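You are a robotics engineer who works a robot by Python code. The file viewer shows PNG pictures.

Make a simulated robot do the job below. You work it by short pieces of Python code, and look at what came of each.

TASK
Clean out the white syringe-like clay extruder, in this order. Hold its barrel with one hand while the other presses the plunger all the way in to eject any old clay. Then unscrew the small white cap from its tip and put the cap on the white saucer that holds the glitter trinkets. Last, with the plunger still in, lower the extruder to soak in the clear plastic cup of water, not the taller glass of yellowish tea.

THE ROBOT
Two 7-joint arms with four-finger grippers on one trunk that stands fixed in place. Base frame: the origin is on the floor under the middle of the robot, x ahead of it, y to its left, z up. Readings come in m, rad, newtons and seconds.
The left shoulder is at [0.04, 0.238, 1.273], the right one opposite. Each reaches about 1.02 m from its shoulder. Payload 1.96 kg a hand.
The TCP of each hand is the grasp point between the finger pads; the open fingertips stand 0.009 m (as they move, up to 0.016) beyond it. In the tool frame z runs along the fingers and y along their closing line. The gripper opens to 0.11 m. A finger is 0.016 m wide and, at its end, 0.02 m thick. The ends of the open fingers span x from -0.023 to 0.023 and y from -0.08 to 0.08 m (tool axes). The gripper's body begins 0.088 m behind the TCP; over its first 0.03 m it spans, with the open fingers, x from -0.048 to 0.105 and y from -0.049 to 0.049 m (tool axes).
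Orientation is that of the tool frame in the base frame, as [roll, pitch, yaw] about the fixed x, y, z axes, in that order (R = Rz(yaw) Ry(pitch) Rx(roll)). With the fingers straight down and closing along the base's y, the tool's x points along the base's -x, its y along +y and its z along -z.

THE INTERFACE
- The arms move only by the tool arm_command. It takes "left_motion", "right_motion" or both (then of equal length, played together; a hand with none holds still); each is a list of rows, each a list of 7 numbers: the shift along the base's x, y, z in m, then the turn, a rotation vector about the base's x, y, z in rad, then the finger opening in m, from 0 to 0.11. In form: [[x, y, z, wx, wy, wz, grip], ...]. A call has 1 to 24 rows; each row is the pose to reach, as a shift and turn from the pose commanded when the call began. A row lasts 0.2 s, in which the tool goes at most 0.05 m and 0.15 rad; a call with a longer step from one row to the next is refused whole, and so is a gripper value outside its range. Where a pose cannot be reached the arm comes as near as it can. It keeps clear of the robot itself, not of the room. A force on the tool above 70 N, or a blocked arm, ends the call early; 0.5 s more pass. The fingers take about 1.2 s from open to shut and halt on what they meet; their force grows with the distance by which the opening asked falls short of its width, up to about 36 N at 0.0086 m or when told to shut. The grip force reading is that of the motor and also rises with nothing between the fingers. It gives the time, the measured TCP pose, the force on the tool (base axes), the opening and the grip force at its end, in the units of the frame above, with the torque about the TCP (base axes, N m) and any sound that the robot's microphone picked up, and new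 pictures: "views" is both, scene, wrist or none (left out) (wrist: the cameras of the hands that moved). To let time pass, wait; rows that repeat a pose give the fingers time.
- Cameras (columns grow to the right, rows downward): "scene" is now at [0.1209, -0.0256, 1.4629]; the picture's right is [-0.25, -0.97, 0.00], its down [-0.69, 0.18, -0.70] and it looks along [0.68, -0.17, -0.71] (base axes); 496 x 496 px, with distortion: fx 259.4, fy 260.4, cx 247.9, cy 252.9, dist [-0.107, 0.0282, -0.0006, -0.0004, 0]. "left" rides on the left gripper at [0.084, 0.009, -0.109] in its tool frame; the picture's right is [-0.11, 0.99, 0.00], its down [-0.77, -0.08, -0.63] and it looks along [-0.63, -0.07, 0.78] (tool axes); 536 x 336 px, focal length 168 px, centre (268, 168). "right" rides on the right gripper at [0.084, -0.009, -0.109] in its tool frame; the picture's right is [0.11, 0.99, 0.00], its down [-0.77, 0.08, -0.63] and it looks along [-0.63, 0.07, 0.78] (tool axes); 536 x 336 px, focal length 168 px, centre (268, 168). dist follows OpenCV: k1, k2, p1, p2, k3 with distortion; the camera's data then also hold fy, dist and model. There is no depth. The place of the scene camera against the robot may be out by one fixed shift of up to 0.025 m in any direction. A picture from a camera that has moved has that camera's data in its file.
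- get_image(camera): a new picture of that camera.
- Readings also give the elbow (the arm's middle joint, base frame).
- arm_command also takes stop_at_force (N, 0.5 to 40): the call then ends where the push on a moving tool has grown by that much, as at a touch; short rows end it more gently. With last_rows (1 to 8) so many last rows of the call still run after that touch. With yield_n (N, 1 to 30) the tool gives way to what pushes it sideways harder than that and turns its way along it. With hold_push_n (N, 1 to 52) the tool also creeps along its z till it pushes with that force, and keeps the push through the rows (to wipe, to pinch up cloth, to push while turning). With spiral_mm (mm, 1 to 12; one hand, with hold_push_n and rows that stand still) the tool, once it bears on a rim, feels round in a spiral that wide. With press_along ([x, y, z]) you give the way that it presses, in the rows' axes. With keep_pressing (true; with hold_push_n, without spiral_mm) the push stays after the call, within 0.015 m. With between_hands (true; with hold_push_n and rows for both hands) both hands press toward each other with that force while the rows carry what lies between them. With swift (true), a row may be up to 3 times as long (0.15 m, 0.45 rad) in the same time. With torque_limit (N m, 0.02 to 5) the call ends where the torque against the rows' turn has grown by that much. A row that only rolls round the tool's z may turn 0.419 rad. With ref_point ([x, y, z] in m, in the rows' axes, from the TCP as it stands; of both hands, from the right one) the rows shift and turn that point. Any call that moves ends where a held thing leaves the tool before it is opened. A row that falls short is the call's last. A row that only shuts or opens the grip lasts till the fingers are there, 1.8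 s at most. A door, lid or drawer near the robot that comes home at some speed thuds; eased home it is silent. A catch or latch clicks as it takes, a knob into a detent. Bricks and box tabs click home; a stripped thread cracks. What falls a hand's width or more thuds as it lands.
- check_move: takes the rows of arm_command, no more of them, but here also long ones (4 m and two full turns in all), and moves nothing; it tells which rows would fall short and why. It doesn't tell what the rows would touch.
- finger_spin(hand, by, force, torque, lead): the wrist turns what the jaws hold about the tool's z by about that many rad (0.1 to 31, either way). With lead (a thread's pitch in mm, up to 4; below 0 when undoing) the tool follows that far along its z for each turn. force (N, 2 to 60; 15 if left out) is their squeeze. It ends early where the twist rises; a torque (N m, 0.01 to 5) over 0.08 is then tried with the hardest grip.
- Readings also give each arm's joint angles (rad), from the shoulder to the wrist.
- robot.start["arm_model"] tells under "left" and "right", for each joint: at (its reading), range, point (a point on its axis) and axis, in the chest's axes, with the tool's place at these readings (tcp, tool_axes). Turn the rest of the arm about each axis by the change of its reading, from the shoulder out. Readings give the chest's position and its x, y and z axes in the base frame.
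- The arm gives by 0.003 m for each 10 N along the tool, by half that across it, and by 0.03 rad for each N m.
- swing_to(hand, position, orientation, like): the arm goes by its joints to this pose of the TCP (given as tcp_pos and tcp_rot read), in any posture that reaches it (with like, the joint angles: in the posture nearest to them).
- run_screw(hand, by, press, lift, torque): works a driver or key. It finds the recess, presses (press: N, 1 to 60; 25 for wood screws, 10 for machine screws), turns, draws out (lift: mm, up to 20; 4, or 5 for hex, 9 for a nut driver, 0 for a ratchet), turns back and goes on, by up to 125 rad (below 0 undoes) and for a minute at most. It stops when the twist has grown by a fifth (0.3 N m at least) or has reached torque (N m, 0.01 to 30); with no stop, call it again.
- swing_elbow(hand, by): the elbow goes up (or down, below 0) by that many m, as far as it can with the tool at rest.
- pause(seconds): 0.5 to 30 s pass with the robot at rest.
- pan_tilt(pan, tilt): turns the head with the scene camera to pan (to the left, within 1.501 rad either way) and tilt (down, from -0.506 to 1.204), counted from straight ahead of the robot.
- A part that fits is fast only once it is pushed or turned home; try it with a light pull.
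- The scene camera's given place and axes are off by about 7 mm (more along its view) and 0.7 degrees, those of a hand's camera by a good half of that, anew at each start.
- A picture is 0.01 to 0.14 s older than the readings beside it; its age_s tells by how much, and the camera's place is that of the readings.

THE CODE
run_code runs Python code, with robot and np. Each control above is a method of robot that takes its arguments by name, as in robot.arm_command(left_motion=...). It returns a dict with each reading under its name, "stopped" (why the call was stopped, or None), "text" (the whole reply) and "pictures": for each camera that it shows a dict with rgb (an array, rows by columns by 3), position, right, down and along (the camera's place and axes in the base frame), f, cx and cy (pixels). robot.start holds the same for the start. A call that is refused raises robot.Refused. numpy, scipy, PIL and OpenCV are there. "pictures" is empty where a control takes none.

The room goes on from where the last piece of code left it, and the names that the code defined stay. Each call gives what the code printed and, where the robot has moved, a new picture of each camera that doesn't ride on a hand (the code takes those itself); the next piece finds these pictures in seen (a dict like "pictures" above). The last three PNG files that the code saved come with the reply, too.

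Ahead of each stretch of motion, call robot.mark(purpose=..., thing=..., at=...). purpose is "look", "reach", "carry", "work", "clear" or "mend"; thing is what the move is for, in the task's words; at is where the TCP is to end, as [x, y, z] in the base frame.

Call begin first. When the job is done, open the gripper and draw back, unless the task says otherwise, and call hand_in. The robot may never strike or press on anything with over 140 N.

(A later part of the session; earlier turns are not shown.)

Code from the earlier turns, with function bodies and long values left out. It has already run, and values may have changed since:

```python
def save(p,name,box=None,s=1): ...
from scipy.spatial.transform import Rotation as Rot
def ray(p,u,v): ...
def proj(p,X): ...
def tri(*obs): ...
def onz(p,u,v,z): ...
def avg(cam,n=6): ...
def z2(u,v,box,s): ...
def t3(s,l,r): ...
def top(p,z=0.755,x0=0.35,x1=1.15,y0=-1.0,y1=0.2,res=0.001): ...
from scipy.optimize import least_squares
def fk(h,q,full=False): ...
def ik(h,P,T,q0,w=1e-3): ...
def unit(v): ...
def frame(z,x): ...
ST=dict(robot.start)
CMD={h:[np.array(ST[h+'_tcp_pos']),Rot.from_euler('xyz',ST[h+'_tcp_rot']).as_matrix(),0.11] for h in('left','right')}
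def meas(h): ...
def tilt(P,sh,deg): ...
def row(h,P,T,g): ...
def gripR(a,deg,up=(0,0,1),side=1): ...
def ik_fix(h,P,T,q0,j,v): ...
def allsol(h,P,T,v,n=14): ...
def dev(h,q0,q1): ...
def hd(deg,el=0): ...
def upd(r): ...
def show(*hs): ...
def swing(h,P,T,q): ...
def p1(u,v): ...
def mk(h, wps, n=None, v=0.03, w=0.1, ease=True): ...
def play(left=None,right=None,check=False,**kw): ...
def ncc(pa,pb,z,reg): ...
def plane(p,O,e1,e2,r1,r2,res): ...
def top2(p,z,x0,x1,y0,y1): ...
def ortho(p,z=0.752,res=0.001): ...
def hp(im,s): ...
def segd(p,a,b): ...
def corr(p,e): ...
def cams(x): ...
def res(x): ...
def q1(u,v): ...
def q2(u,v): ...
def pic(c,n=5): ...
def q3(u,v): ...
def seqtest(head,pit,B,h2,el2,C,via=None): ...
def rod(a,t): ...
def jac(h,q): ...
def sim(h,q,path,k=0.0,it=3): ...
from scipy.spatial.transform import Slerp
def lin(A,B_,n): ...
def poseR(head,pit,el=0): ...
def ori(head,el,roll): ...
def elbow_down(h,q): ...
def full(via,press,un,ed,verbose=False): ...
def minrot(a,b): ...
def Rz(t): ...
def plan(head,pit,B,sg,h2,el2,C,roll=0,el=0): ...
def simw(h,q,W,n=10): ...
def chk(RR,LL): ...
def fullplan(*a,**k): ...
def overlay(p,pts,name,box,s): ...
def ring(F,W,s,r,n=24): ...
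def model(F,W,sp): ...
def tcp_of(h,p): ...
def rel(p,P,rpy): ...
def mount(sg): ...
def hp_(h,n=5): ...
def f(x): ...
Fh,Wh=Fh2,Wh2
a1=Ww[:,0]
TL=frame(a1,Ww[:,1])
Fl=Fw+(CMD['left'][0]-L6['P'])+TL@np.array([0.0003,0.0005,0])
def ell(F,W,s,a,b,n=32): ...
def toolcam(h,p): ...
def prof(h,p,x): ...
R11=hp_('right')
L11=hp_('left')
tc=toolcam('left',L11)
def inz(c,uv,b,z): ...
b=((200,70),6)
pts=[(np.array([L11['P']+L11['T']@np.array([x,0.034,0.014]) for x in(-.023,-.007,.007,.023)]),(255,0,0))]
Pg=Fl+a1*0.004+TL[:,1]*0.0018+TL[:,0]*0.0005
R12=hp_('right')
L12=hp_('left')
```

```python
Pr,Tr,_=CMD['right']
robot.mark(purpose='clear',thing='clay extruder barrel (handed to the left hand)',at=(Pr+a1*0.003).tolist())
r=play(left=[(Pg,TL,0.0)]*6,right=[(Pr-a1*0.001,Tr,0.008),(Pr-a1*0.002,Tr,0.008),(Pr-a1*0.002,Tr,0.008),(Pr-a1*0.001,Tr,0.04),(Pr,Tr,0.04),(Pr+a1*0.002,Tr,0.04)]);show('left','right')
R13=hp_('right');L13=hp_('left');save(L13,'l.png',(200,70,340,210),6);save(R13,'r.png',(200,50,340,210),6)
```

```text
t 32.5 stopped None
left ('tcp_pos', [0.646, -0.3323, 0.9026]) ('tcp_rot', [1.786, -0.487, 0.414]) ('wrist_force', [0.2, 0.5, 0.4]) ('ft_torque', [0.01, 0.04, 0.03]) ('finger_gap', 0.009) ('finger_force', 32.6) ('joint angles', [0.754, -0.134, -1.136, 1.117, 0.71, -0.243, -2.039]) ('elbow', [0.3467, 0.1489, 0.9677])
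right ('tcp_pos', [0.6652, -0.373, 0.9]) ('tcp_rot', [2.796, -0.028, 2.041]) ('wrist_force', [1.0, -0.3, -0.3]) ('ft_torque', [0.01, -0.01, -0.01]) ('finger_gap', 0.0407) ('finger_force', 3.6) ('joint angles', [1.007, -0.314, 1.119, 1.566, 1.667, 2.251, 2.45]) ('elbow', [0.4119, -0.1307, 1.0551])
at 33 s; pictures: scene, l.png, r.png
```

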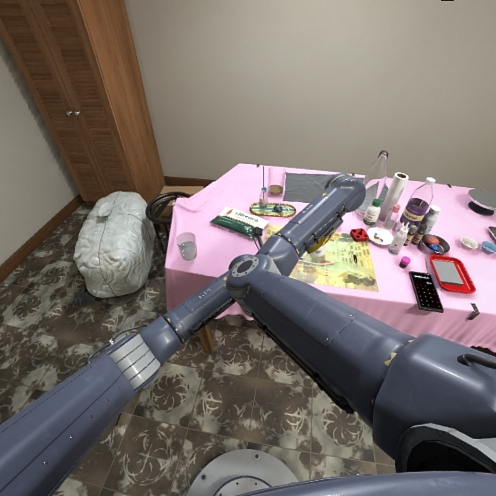

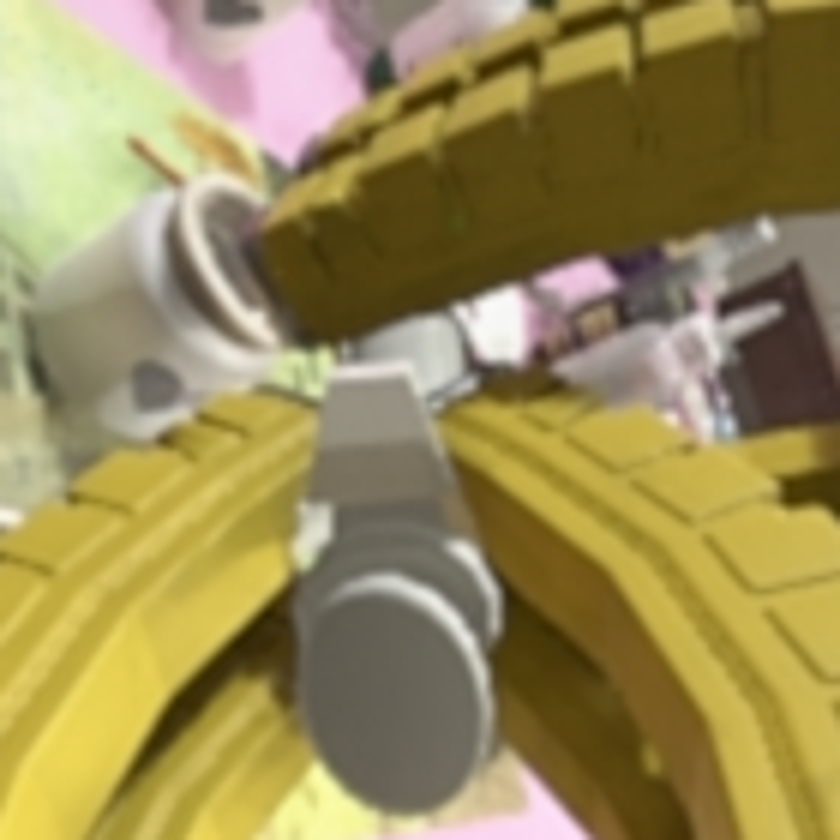

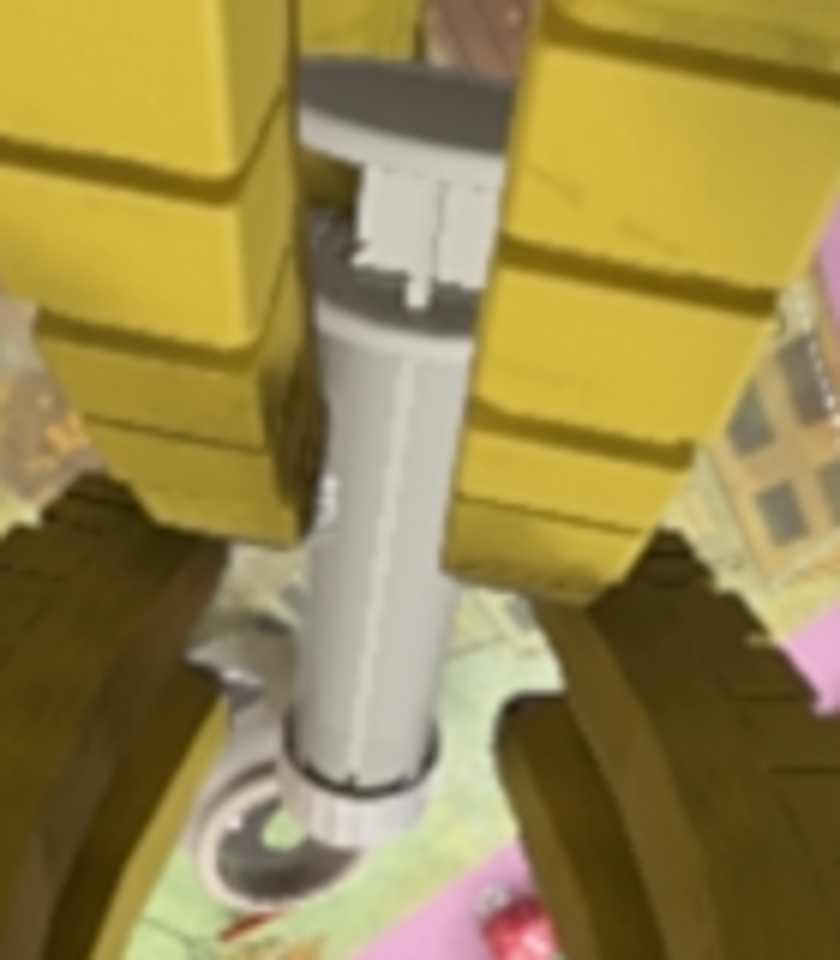

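```python
lb=((200,70),6);rb=((200,50),6)
WL0=np.array([[0,1,0],[0,0,1],[1,0,0.]])
def fitL(Lp_,Rp_,obs):
    def f(x):
        F=Lp_['P']+Lp_['T']@x[:3];W=Lp_['T']@WL0@Rot.from_rotvec(x[3:6]).as_matrix()
        c={'l':corr(Lp_,x[6:12]),'r':corr(Rp_,x[12:18])}
        return np.r_[np.concatenate([(proj(c[k],F+W@np.array(X_))-z2(*uv,*b))/sg for k,b,uv,X_,sg in obs]),x[6:]/np.array(([.0012]*3+[.003]*3)*2),x[:2]/0.001]
    s_=least_squares(f,np.r_[0,0,-0.008,np.zeros(15)]);print(s_.x,s_.fun[:2*len(obs)]);return s_.x[:3],WL0@Rot.from_rotvec(s_.x[3:6]).as_matrix()
FL,WL=fitL(L13,R13,[('l',lb,(378,585),(-.017,.0175,0),.7),('l',lb,(405,813),(-.017,-.0175,0),1),('l',lb,(370,373),(.0083,.030,0),.7),('l',lb,(408,366),(.074,0,0),1.2),('r',rb,(415,306),(0,0,.0072),.7),('r',rb,(359,742),(.074,0,0),.7),('r',rb,(358,802),(.074,0.001,.0132),.7),('r',rb,(355,848),(.087,0.001,.0132),1)])
print(FL,WL,'cap centre',FL+WL[:,0]*0.0805)
qL=np.array(ST['left_joint angles']);qR=np.array(ST['right_joint angles'])
capL=FL+WL[:,0]*0.0805
def unplan(h2,el2,C,roll=0,N=22,stand=0.035):
    a2=hd(h2,el2);C=np.array(C);PL0,TL0,_=CMD['left'];PR0,TR0,_=CMD['right']
    TL2=minrot(TL0@WL[:,0],a2)@TL0;T2=minrot(TR0[:,2],-a2)@TR0@Rz(roll);PL2=C-TL2@capL
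    # right hand path, stated in the left hand's frame
    from scipy.interpolate import PchipInterpolator
    p0=TL0.T@(PR0-PL0);zr=TL0.T@TR0[:,2];aL=WL[:,0]
    pr=PchipInterpolator([0,0.2,0.5,0.8,1],[p0,p0-zr*0.03+aL*0.02,capL-zr*0.04+aL*0.03,capL-zr*0.015+aL*(stand+0.008),capL+aL*stand])
    Sr=Slerp([0,1],Rot.from_matrix([TR0,T2]));Sl=Slerp([0,1],Rot.from_matrix([TL0,TL2]));Lp=[];Rp=[]
    for i in range(1,N+1):
        u=i/N;w=np.clip((u-0.08)/0.92,0,1);w=0.4*w+0.6*(3*w*w-2*w**3);w=min(w,1.0)
        P=PL0+(PL2-PL0)*w;T=Sl(w).as_matrix();Lp.append((P,T,0.0));Rp.append((P+T@pr(u),Sr(w).as_matrix(),0.04))
    return Lp,Rp,a2,C,T2
for h2,el2,C in((-75,55,[0.53,-0.32,1.06]),(-70,58,[0.54,-0.31,1.065]),(-75,60,[0.52,-0.31,1.07]),(-70,55,[0.55,-0.32,1.06])):
    Lp,Rp,a2,C,T2=unplan(h2,el2,C,N=16)
    Rx=Rp+[(C,T2@Rz(t),0.03) for t in(0,0.8,-0.8,-1.6,-2.4,-3.2,-4.0)];Lx=Lp+[Lp[-1]]*7
    print(h2,el2,C,play(Lx,Rx,check=True));print(sim('right',qR,Rp+[(C,T2,0)])[[4,8,12,15,16]].round(2),sim('left',qL,Lp)[[3,5,7,9,15]].round(2))
```

```text
[-0.001  -0.0007 -0.0101  0.0009 -0.0014 -0.0031  0.0004 -0.0004 -0.0008  0.0016  0.0002 -0.0004  0.0005  0.0008 -0.0001 -0.0005 -0.0005  0.0012] [-0.3318  1.4837  0.9008 -0.5349  0.1409 -0.9697 -0.5719 -1.3299  0.8491  0.2363  1.1032 -1.3313 -1.1635  0.6773 -1.4503  0.8231]
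[-0.001  -0.0007 -0.0101] [[-0.0031  1.     -0.0009]
 [ 0.0014  0.0009  1.    ]
 [ 1.      0.0031 -0.0014]] cap centre [-0.0012 -0.0006  0.0704]
-75 55 [ 0.53 -0.32  1.06] right hand would fall short: row 22, 23 (row 22: the arm would meet the robot's body; short by 0.0 m and 2.513 rad; another posture of the arm reaches the last pose)
[[ 1.18 -0.28  1.25  1.59  1.27  2.5   2.12]
 [ 1.48 -0.29  1.54  1.63  0.78  2.56  1.86]
 [ 1.7  -0.28  1.75  1.66  0.46  2.55  1.78]
 [ 1.76 -0.29  1.84  1.69  0.35  2.55  1.76]
 [ 1.7  -0.33  1.83  1.73  0.42  2.54  1.75]] [[ 0.73 -0.1  -1.18  1.14  0.68 -0.03 -2.1 ]
 [ 0.73 -0.07 -1.25  1.15  0.63  0.23 -2.15]
 [ 0.72 -0.06 -1.31  1.12  0.52  0.53 -2.19]
 [ 0.7  -0.08 -1.34  1.05  0.39  0.85 -2.23]
 [ 0.69 -0.21 -1.36  0.81  0.08  1.54 -2.4 ]]
-70 58 [ 0.54  -0.31   1.065] right hand would fall short: row 22, 23 (row 22: the arm would meet the robot's body; short by 0.0 m and 3.508 rad; another posture of the arm reaches the last pose)
[[ 1.18 -0.29  1.24  1.58  1.27  2.49  2.15]
 [ 1.47 -0.31  1.5   1.61  0.78  2.56  1.9 ]
 [ 1.68 -0.32  1.71  1.64  0.46  2.56  1.84]
 [ 1.75 -0.33  1.79  1.66  0.35  2.56  1.82]
 [ 1.69 -0.38  1.78  1.7   0.41  2.55  1.81]] [[ 0.72 -0.1  -1.17  1.14  0.67 -0.03 -2.1 ]
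 [ 0.71 -0.07 -1.22  1.15  0.61  0.23 -2.16]
 [ 0.69 -0.07 -1.27  1.11  0.5   0.55 -2.21]
 [ 0.68 -0.1  -1.3   1.03  0.37  0.87 -2.26]
 [ 0.67 -0.24 -1.3   0.76  0.04  1.6  -2.45]]
-75 60 [ 0.52 -0.31  1.07] right hand would fall short: row 22, 23 (row 22: the arm would meet the robot's body; short by 0.0 m and 2.566 rad; another posture of the arm reaches the last pose)
[[ 1.18 -0.3   1.24  1.61  1.27  2.49  2.13]
 [ 1.47 -0.33  1.5   1.68  0.8   2.54  1.87]
 [ 1.69 -0.35  1.69  1.74  0.49  2.53  1.79]
 [ 1.76 -0.37  1.76  1.78  0.38  2.52  1.77]
 [ 1.69 -0.41  1.75  1.82  0.45  2.52  1.76]] [[ 0.73 -0.1  -1.18  1.15  0.68 -0.02 -2.1 ]
 [ 0.71 -0.07 -1.24  1.15  0.61  0.26 -2.16]
 [ 0.7  -0.06 -1.3   1.11  0.5   0.58 -2.2 ]
 [ 0.68 -0.09 -1.33  1.03  0.35  0.92 -2.26]
 [ 0.67 -0.24 -1.33  0.76  0.01  1.67 -2.46]]
-70 55 [ 0.55 -0.32  1.06] right hand would fall short: row 22, 23 (row 22: the arm would meet the robot's body; short by 0.0 m and 3.386 rad; another posture of the arm reaches the last pose)
[[ 1.18 -0.28  1.24  1.56  1.27  2.5   2.14]
 [ 1.48 -0.28  1.52  1.57  0.78  2.57  1.9 ]
 [ 1.68 -0.27  1.75  1.57  0.44  2.58  1.84]
 [ 1.75 -0.27  1.84  1.58  0.32  2.58  1.83]
 [ 1.69 -0.32  1.82  1.63  0.39  2.57  1.81]] [[ 0.73 -0.1  -1.17  1.14  0.68 -0.03 -2.1 ]
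 [ 0.72 -0.08 -1.23  1.14  0.62  0.22 -2.15]
 [ 0.7  -0.07 -1.28  1.1   0.52  0.52 -2.2 ]
 [ 0.69 -0.1  -1.31  1.03  0.39  0.83 -2.25]
 [ 0.68 -0.23 -1.32  0.76  0.08  1.54 -2.41]]
at 33 s; pictures: scene
```

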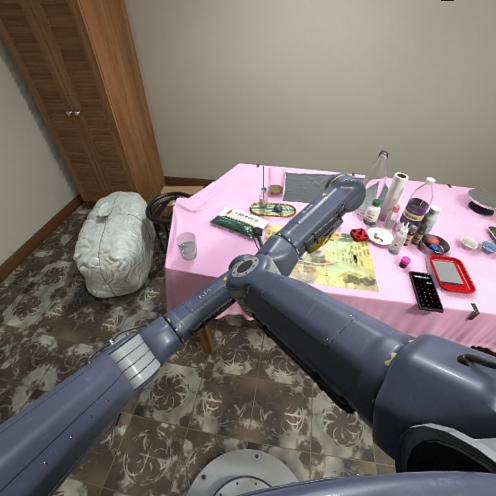

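```python
Lp,Rp,a2,C,T2=unplan(-72,55,[0.54,-0.32,1.06],roll=0,N=20)
# roll the right hand ahead only once it is clear of the barrel
Rp=[(P,T@Rz(0.7*np.clip((i-8)/11,0,1)),g) for i,(P,T,g) in enumerate(Rp)];T2=Rp[-1][1]
t=play(Lp,Rp,check=True);print(t)
if t.startswith('every'):
    robot.mark(purpose='reach',thing='small white cap',at=C.tolist())
    r=play(Lp,Rp);show('left','right')
    R14=hp_('right');L14=hp_('left');save(L14,'l.png',(200,70,340,210),6);save(R14,'r.png',(200,70,340,210),6);S14=pic('scene');save(S14,'s.png',(240,180,400,340),5)
```

```text
every row is in reach
t 37.0 stopped None
left ('tcp_pos', [0.5277, -0.2833, 1.0039]) ('tcp_rot', [0.523, -0.321, 0.815]) ('wrist_force', [0.9, 0.4, -1.2]) ('ft_torque', [0.02, 0.0, 0.03]) ('finger_gap', 0.0088) ('finger_force', 32.6) ('joint angles', [0.682, -0.22, -1.337, 0.791, 0.082, 1.538, -2.414]) ('elbow', [0.314, 0.1099, 0.9486])
right ('tcp_pos', [0.5452, -0.3409, 1.0884]) ('tcp_rot', [-2.85, -0.544, 1.357]) ('wrist_force', [0.4, 0.1, 0.2]) ('ft_torque', [0.0, -0.02, 0.03]) ('finger_gap', 0.0407) ('finger_force', 3.8) ('joint angles', [1.759, -0.278, 1.84, 1.632, 0.335, 2.559, 2.499]) ('elbow', [0.4691, -0.148, 1.3479])
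at 37 s; pictures: scene, l.png, r.png, s.png
```

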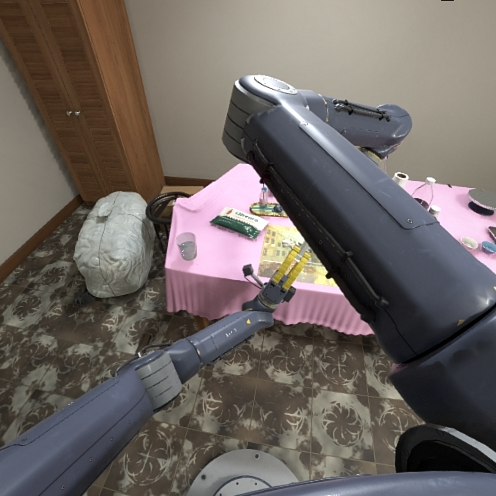

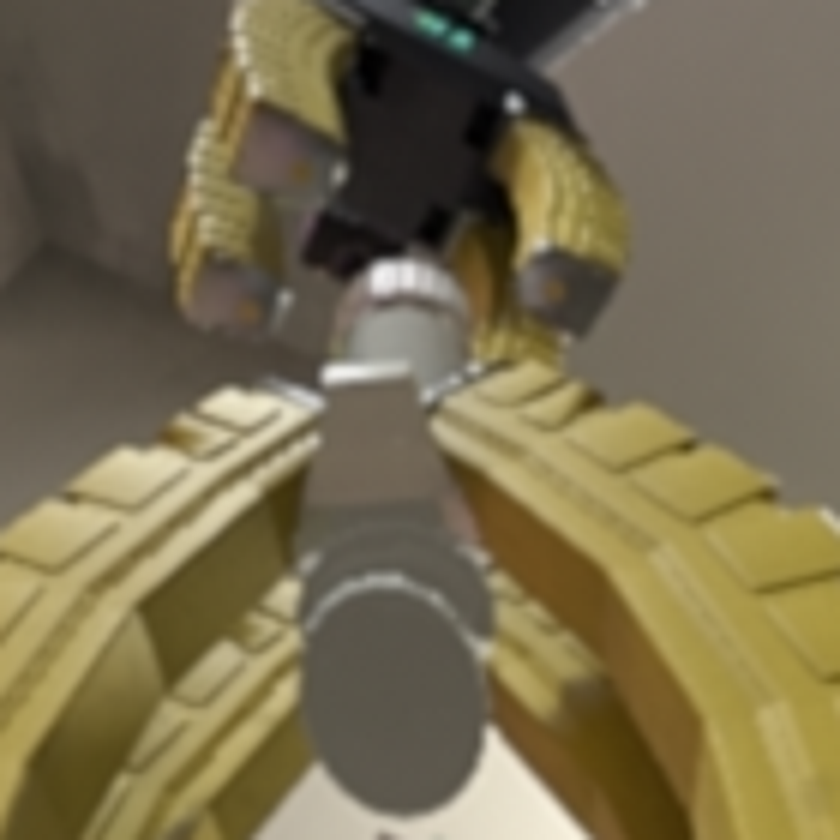

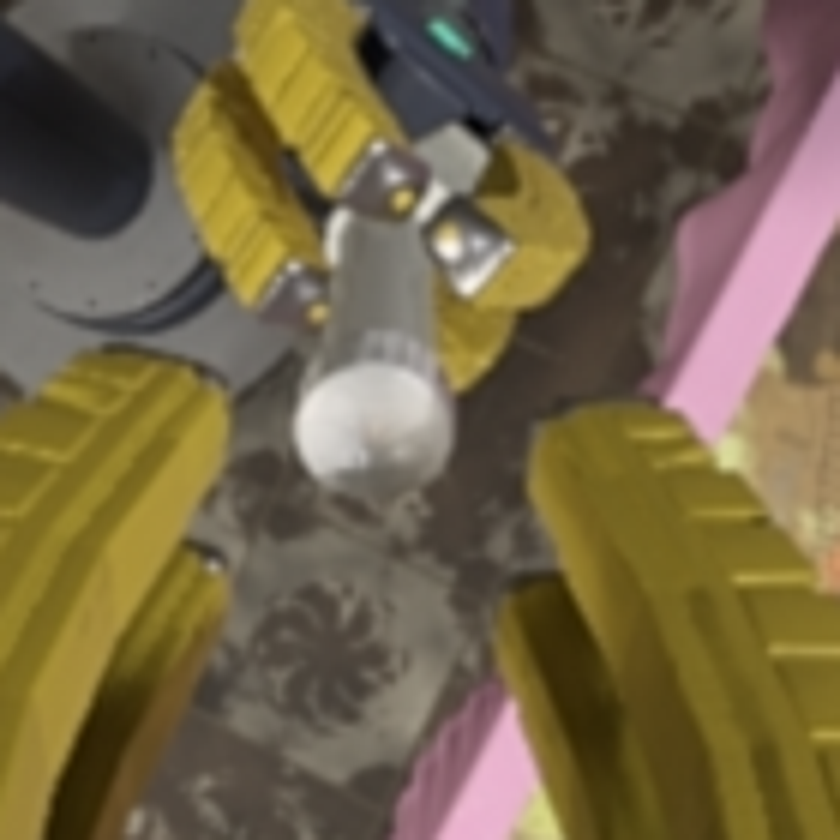

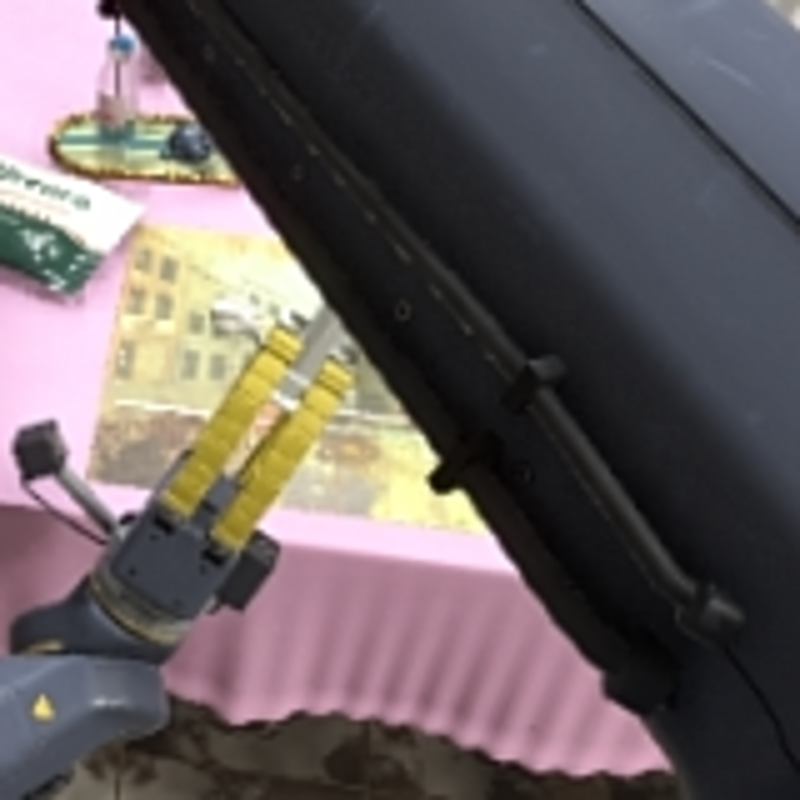

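```python
F_=L14['P']+L14['T']@FL;W_=L14['T']@WL
pts=[(ring(F_,W_,0.074,0.0132),(255,0,0)),(ring(F_,W_,0.087,0.0132),(0,160,0)),([F_+W_[:,0]*s for s in(0.087,0.092,0.097,0.102)],(0,0,255))]
overlay(R14,pts,'r.png',(235,105,290,165),15)
overlay(L14,pts+[([R14['P']+R14['T']@np.array([x,y,0.014]) for x in(-.015,.015) for y in(-.03,.03)],(0,255,255))],'l.png',(225,80,310,150),11)
print(R14['T'].T@(F_+W_[:,0]*0.0805-R14['P']),R14['T'].T@W_[:,0])
```

```text
[ 0.0003 -0.0007  0.0341] [ 0.0027 -0.0034 -1.    ]
at 37 s; pictures: r.png, l.png
```

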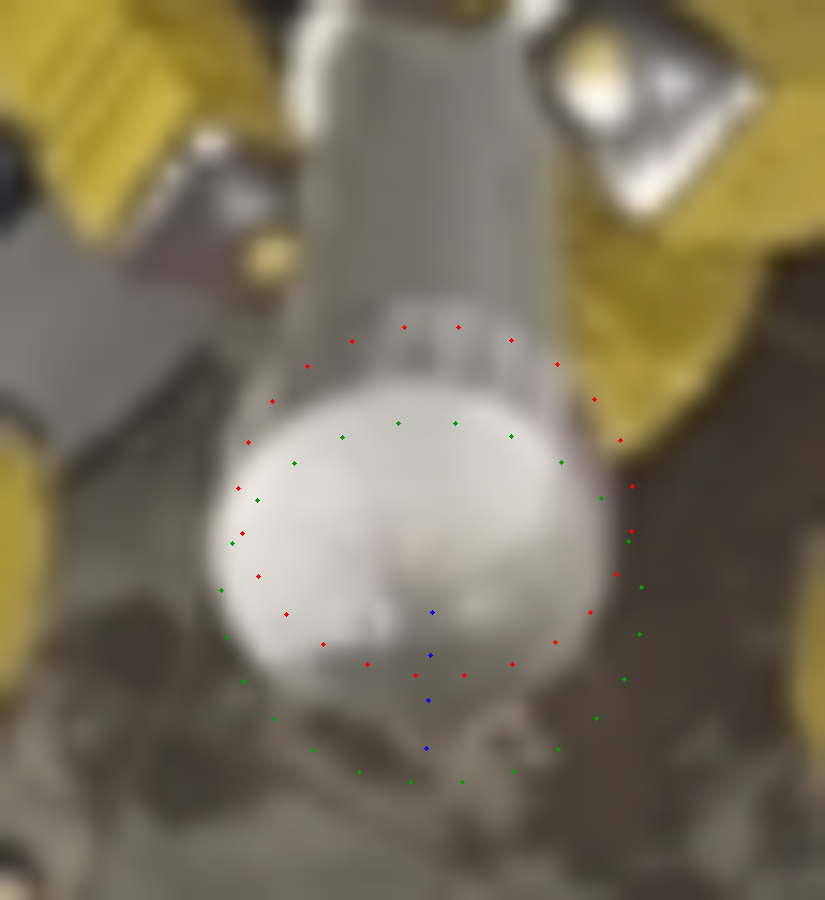

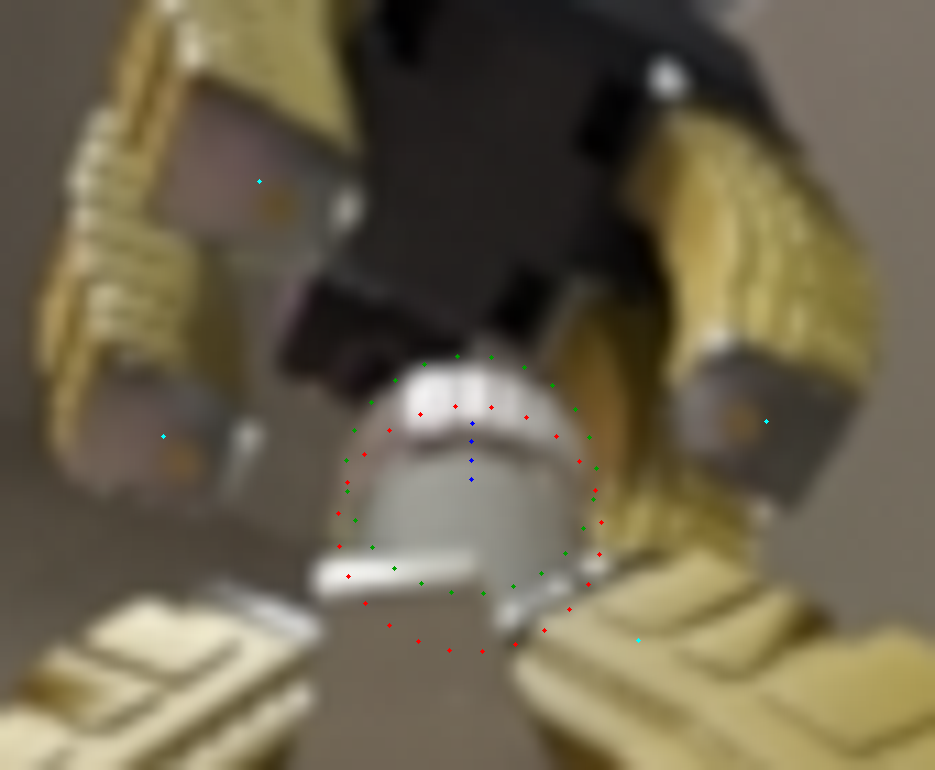

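```python
Pcap=CMD['right'][0]+T2@np.array([0.0003,-0.001,0.0386-0.004])
r=play(right=[(P,T,0.036) for P,T,g in mk('right',[(Pcap,T2,0.036)],n=4)],stop_at_force=4);show('left','right')
R15=hp_('right');L15=hp_('left');save(L15,'l.png',(200,70,340,210),6);save(R15,'r.png',(200,90,340,230),6)
```

```text
t 38.8 stopped None
left ('tcp_pos', [0.5283, -0.2809, 1.0023]) ('tcp_rot', [0.523, -0.321, 0.815]) ('wrist_force', [-0.3, 0.3, 0.0]) ('ft_torque', [0.01, -0.02, -0.04]) ('finger_gap', 0.0088) ('finger_force', 32.6) ('joint angles', [0.681, -0.218, -1.335, 0.794, 0.082, 1.534, -2.414]) ('elbow', [0.3146, 0.1119, 0.9484])
right ('tcp_pos', [0.5401, -0.3211, 1.06]) ('tcp_rot', [-2.85, -0.542, 1.357]) ('wrist_force', [0.5, -0.8, -0.7]) ('ft_torque', [0.0, 0.01, 0.01]) ('finger_gap', 0.0372) ('finger_force', 3.9) ('joint angles', [1.696, -0.325, 1.826, 1.677, 0.396, 2.559, 2.482]) ('elbow', [0.4649, -0.127, 1.3204])
at 39 s; pictures: scene, l.png, r.png
```

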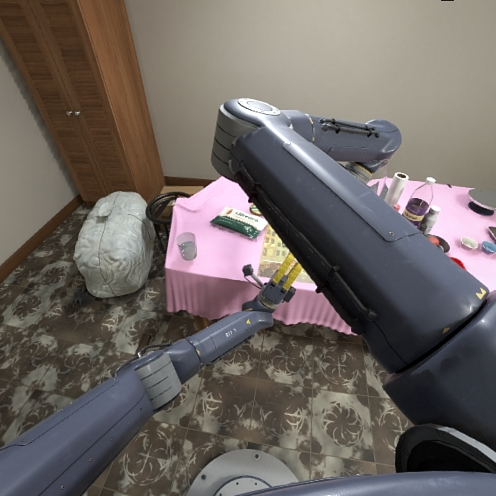

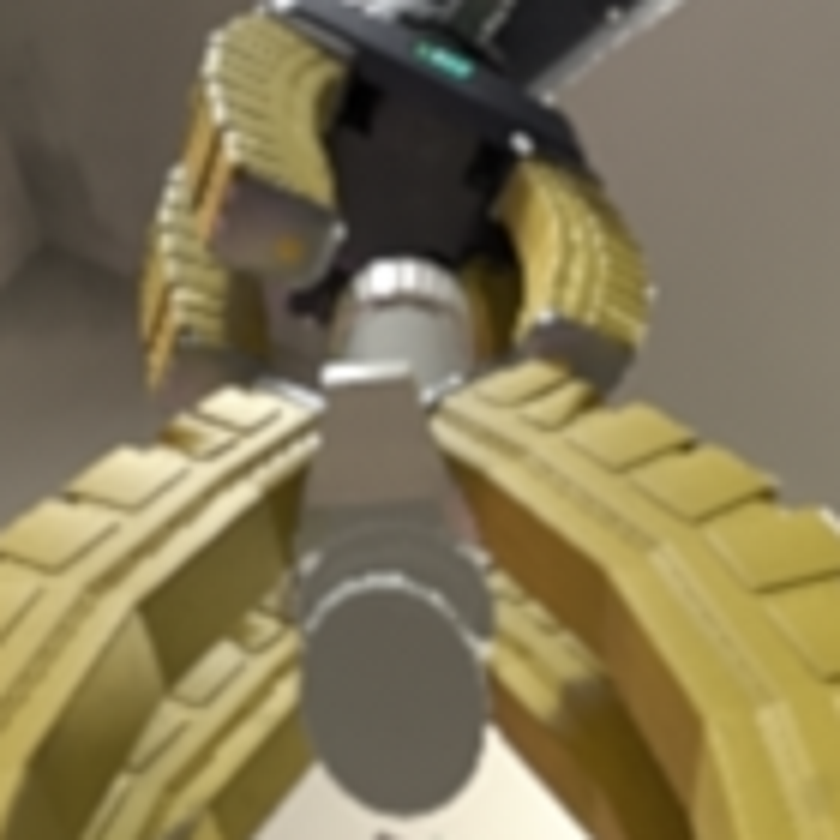

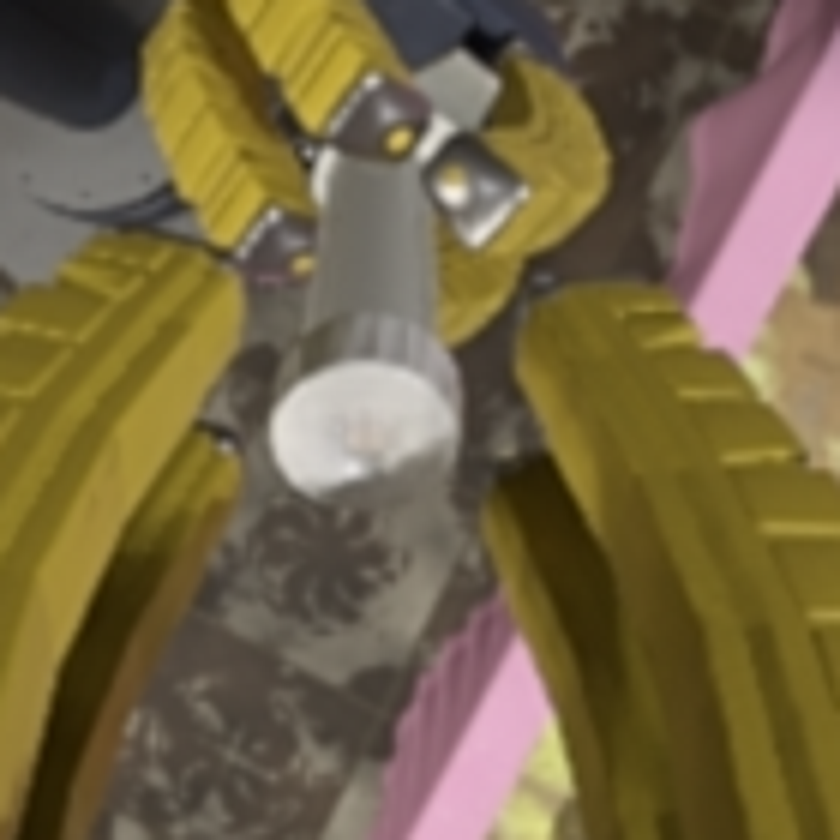

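```python
tc=toolcam('right',R15);b=((200,90),6)
for z in(-0.004,-0.002,0,0.002): print(z,inz(tc,(272,432),b,z),inz(tc,(460,448),b,z),inz(tc,(372,362),b,z),inz(tc,(376,314),b,z+0.012))
robot.mark(purpose='work',thing='small white cap (unscrew)',at=Pcap.tolist())
r=play(right=[(Pcap,T2,0.011)]*3);show('left','right');print(T2.T@np.array(ST['right_wrist_force']),T2.T@np.array(ST['right_ft_torque']))
R16=hp_('right');L16=hp_('left');save(L16,'l.png',(200,70,340,210),6);save(R16,'r.png',(200,90,340,230),6)
```

```text
-0.004 [ 0.0037 -0.0149 -0.004 ] [ 0.0037  0.0097 -0.004 ] [ 0.0159 -0.003  -0.004 ] [ 0.0156 -0.0027  0.008 ]
-0.002 [ 0.0022 -0.0151 -0.002 ] [ 0.0022  0.01   -0.002 ] [ 0.0146 -0.0029 -0.002 ] [ 0.0144 -0.0027  0.01  ]
0 [ 0.0006 -0.0153  0.    ] [ 0.0007  0.0103 -0.    ] [ 0.0133 -0.0029  0.    ] [ 0.0132 -0.0026  0.012 ]
0.002 [-0.0009 -0.0154  0.002 ] [-0.0009  0.0106  0.002 ] [ 0.012  -0.0028  0.002 ] [ 0.0121 -0.0026  0.014 ]
t 40.2 stopped None
left ('tcp_pos', [0.5275, -0.2814, 1.0024]) ('tcp_rot', [0.528, -0.325, 0.811]) ('wrist_force', [0.5, -2.2, -1.2]) ('ft_torque', [0.21, -0.01, -0.04]) ('finger_gap', 0.0088) ('finger_force', 33.1) ('joint angles', [0.682, -0.216, -1.337, 0.798, 0.084, 1.527, -2.41]) ('elbow', [0.3145, 0.1089, 0.9484])
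right ('tcp_pos', [0.5402, -0.3207, 1.0602]) ('tcp_rot', [-2.85, -0.544, 1.357]) ('wrist_force', [0.1, 2.0, 1.1]) ('ft_torque', [0.02, -0.03, 0.0]) ('finger_gap', 0.0126) ('finger_force', 5.9) ('joint angles', [1.698, -0.325, 1.826, 1.677, 0.396, 2.559, 2.482]) ('elbow', [0.4663, -0.1263, 1.3209])
[ 2.2605 -0.2839  0.1722] [-0.0215  0.021  -0.0199]
at 40 s; pictures: scene, l.png, r.png
```

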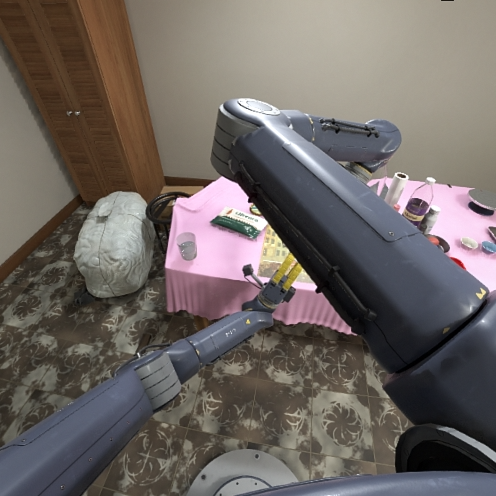

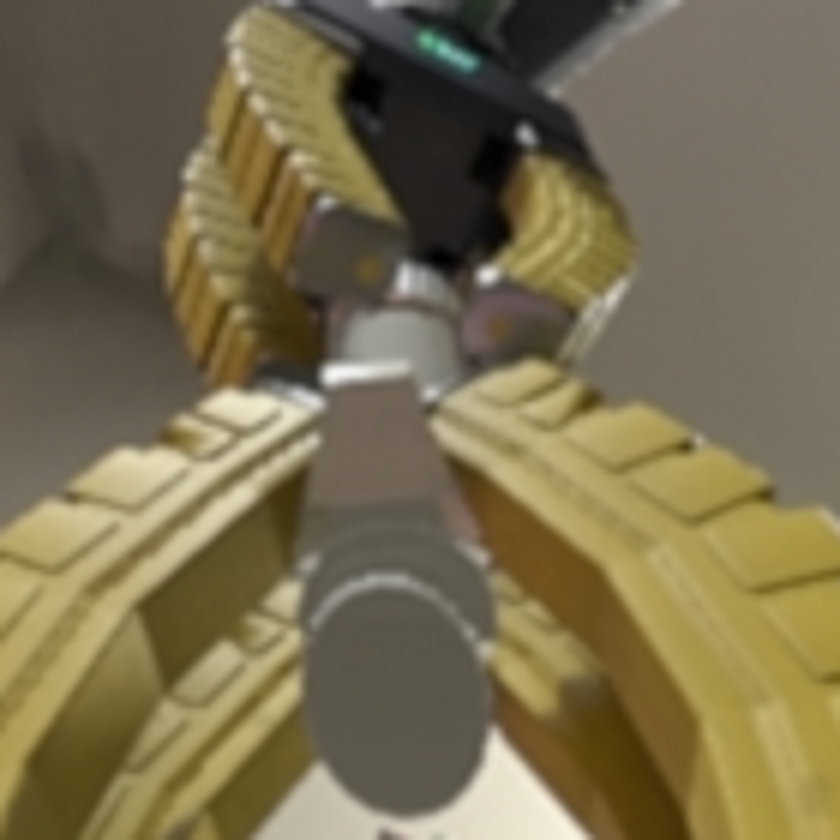

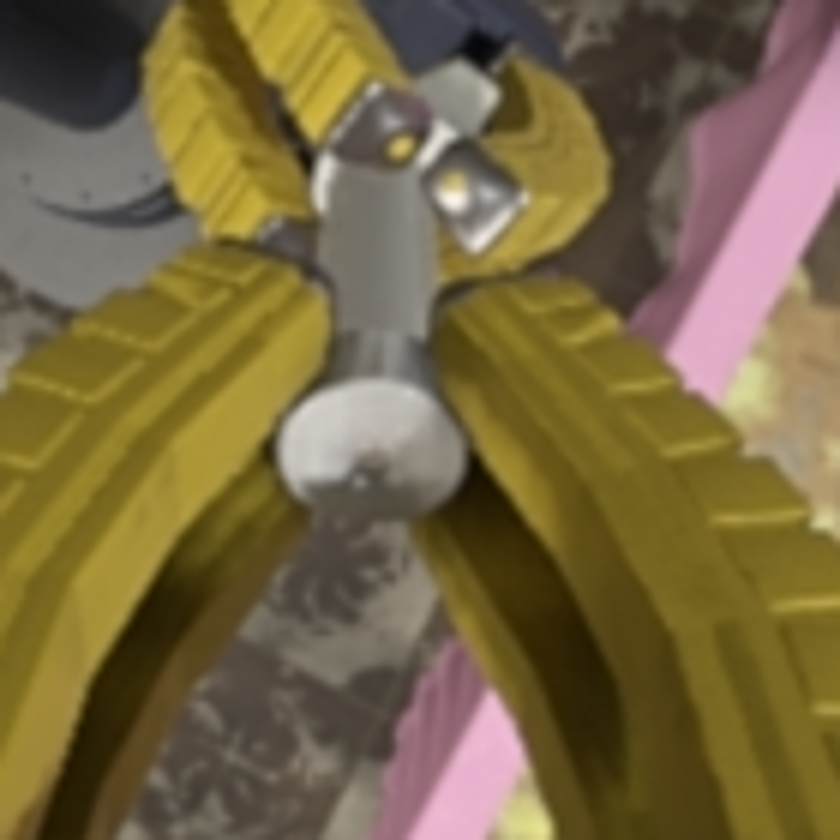

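```python
Pcap=Pcap+T2@np.array([0.0019,-0.0007,0])
r=play(right=[(Pcap,T2,0.003)]*3);show('right');print(T2.T@np.array(ST['right_wrist_force']),T2.T@np.array(ST['right_ft_torque']),ST['left_ft_torque'])
R17=hp_('right');save(R17,'r0.png',(200,90,340,230),6)
if np.linalg.norm(ST['right_wrist_force'])<6 and ST['right_finger_gap']>0.005:
    r=upd(robot.finger_spin(hand='right',by=-6.3,force=22,torque=0.8,lead=-2.5));print(r['text'])
    CMD['right']=[*meas('right'),ST['right_finger_gap']]
R18=hp_('right');L18=hp_('left');save(L18,'l.png',(200,70,340,210),6);save(R18,'r.png',(200,90,340,230),6)
```

```text
t 40.9 stopped None
right ('tcp_pos', [0.5405, -0.319, 1.0613]) ('tcp_rot', [-2.848, -0.542, 1.356]) ('wrist_force', [-0.5, -0.5, 1.5]) ('ft_torque', [-0.02, 0.02, -0.03]) ('finger_gap', 0.0092) ('finger_force', 20.0) ('joint angles', [1.7, -0.328, 1.826, 1.679, 0.394, 2.562, 2.484]) ('elbow', [0.4689, -0.1262, 1.321])
[ 0.2694 -0.8254 -1.4129] [-0.0024 -0.0131  0.039 ] [0.07, 0.0, 0.11]
time: 62.2
left_tcp_pos: [0.5271, -0.2813, 1.0052]
left_tcp_rot: [0.524, -0.323, 0.814]
left_wrist_force: [-1.4, 0.1, -0.1]
left_ft_torque: [0.03, -0.05, -0.04]
left_finger_gap: 0.0088
left_finger_force: 32.5
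left_joint angles: [0.682, -0.218, -1.335, 0.798, 0.082, 1.529, -2.41]
left_elbow: [0.3166, 0.1118, 0.9465]
right_tcp_pos: [0.5396, -0.3214, 1.0648]
right_tcp_rot: [2.868, 0.553, -1.763]
right_wrist_force: [0.6, 0.4, 0.1]
right_ft_torque: [0.01, 0.01, 0.03]
right_finger_gap: 0.008
right_finger_force: 36.2
right_joint angles: [1.822, -0.286, 1.993, 1.684, 0.503, 2.283, -0.45]
right_elbow: [0.463, -0.1455, 1.367]
chest position: [-0.0005, 0.0001, 1.2733]
chest axes: [[1.0, 0.0, 0.0], [0.0, 1.0, 0.0], [0.0, 0.0, 1.0]]
head pan, tilt: [-0.248, 0.796]
fingers rolled: -6.301
strokes: 3
stopped: it has come off its thread and is still held
at 62 s; pictures: scene, r0.png, l.png, r.png
```

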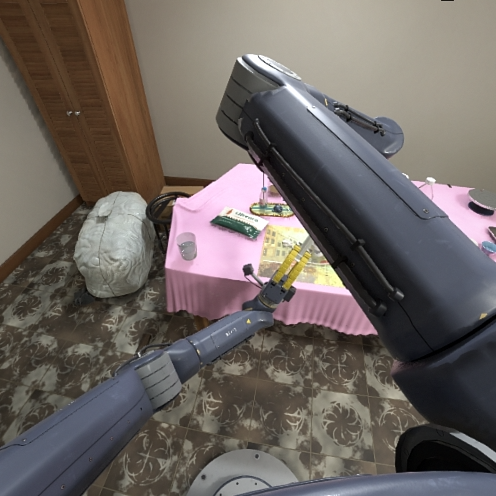

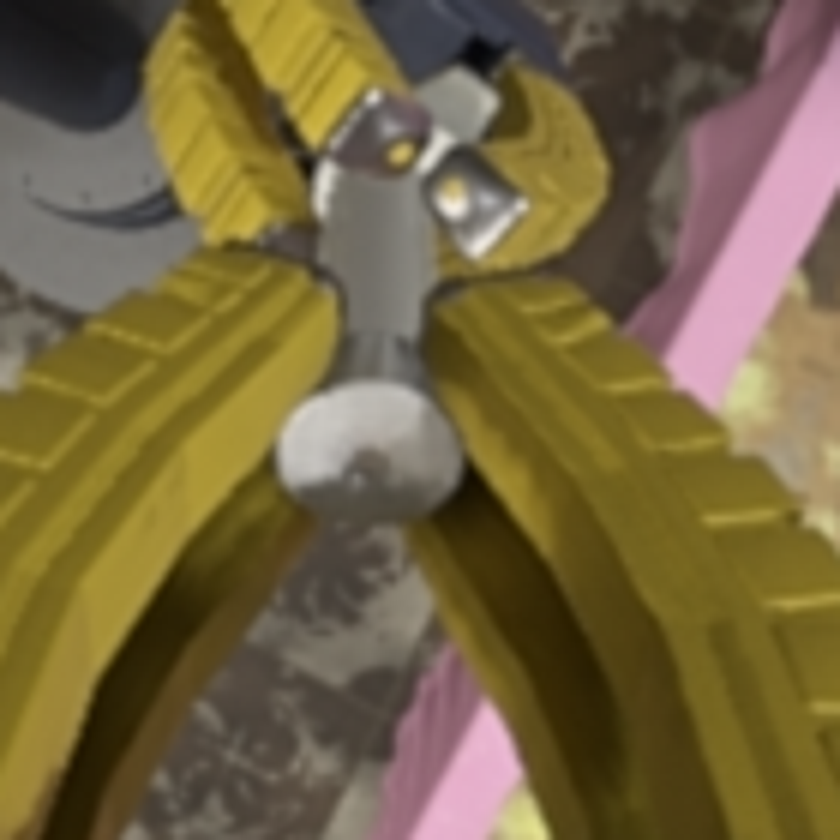

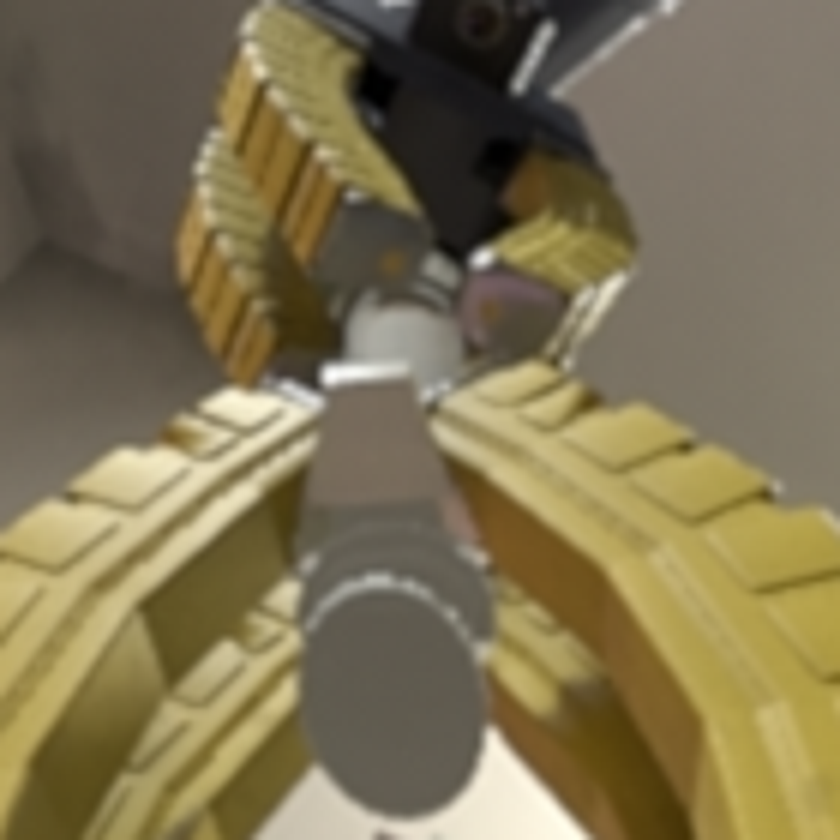

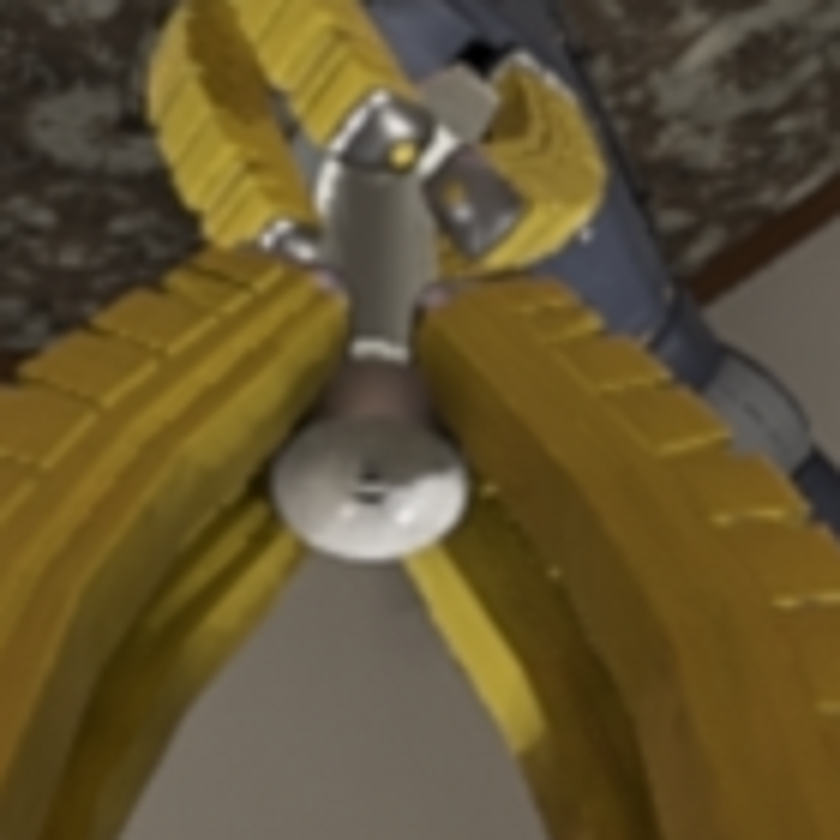

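```python
Pr,Tr,_=CMD['right'];CMD['right'][2]=0.0
robot.mark(purpose='carry',thing='small white cap',at=[0.735,-0.765,0.79])
r=play(right=[(Pr-Tr[:,2]*d,Tr,0.0) for d in(0.0005,0.002,0.005,0.009,0.014,0.019,0.024)],stop_at_force=6);show('left','right')
R19=hp_('right');L19=hp_('left');save(L19,'l.png',(200,70,340,210),6);save(R19,'r.png',(200,70,340,210),6)
```

```text
t 64.1 stopped None
left ('tcp_pos', [0.5274, -0.281, 1.0051]) ('tcp_rot', [0.526, -0.32, 0.815]) ('wrist_force', [0.2, 0.0, -0.3]) ('ft_torque', [-0.03, 0.03, 0.0]) ('finger_gap', 0.0088) ('finger_force', 32.2) ('joint angles', [0.682, -0.22, -1.333, 0.798, 0.084, 1.529, -2.412]) ('elbow', [0.3166, 0.1118, 0.9465])
right ('tcp_pos', [0.5446, -0.3342, 1.0853]) ('tcp_rot', [2.866, 0.552, -1.765]) ('wrist_force', [0.1, 0.5, -0.4]) ('ft_torque', [0.03, -0.02, 0.0]) ('finger_gap', 0.008) ('finger_force', 36.2) ('joint angles', [1.861, -0.257, 1.995, 1.655, 0.45, 2.3, -0.443]) ('elbow', [0.4605, -0.1542, 1.3834])
at 64 s; pictures: scene, l.png, r.png
```

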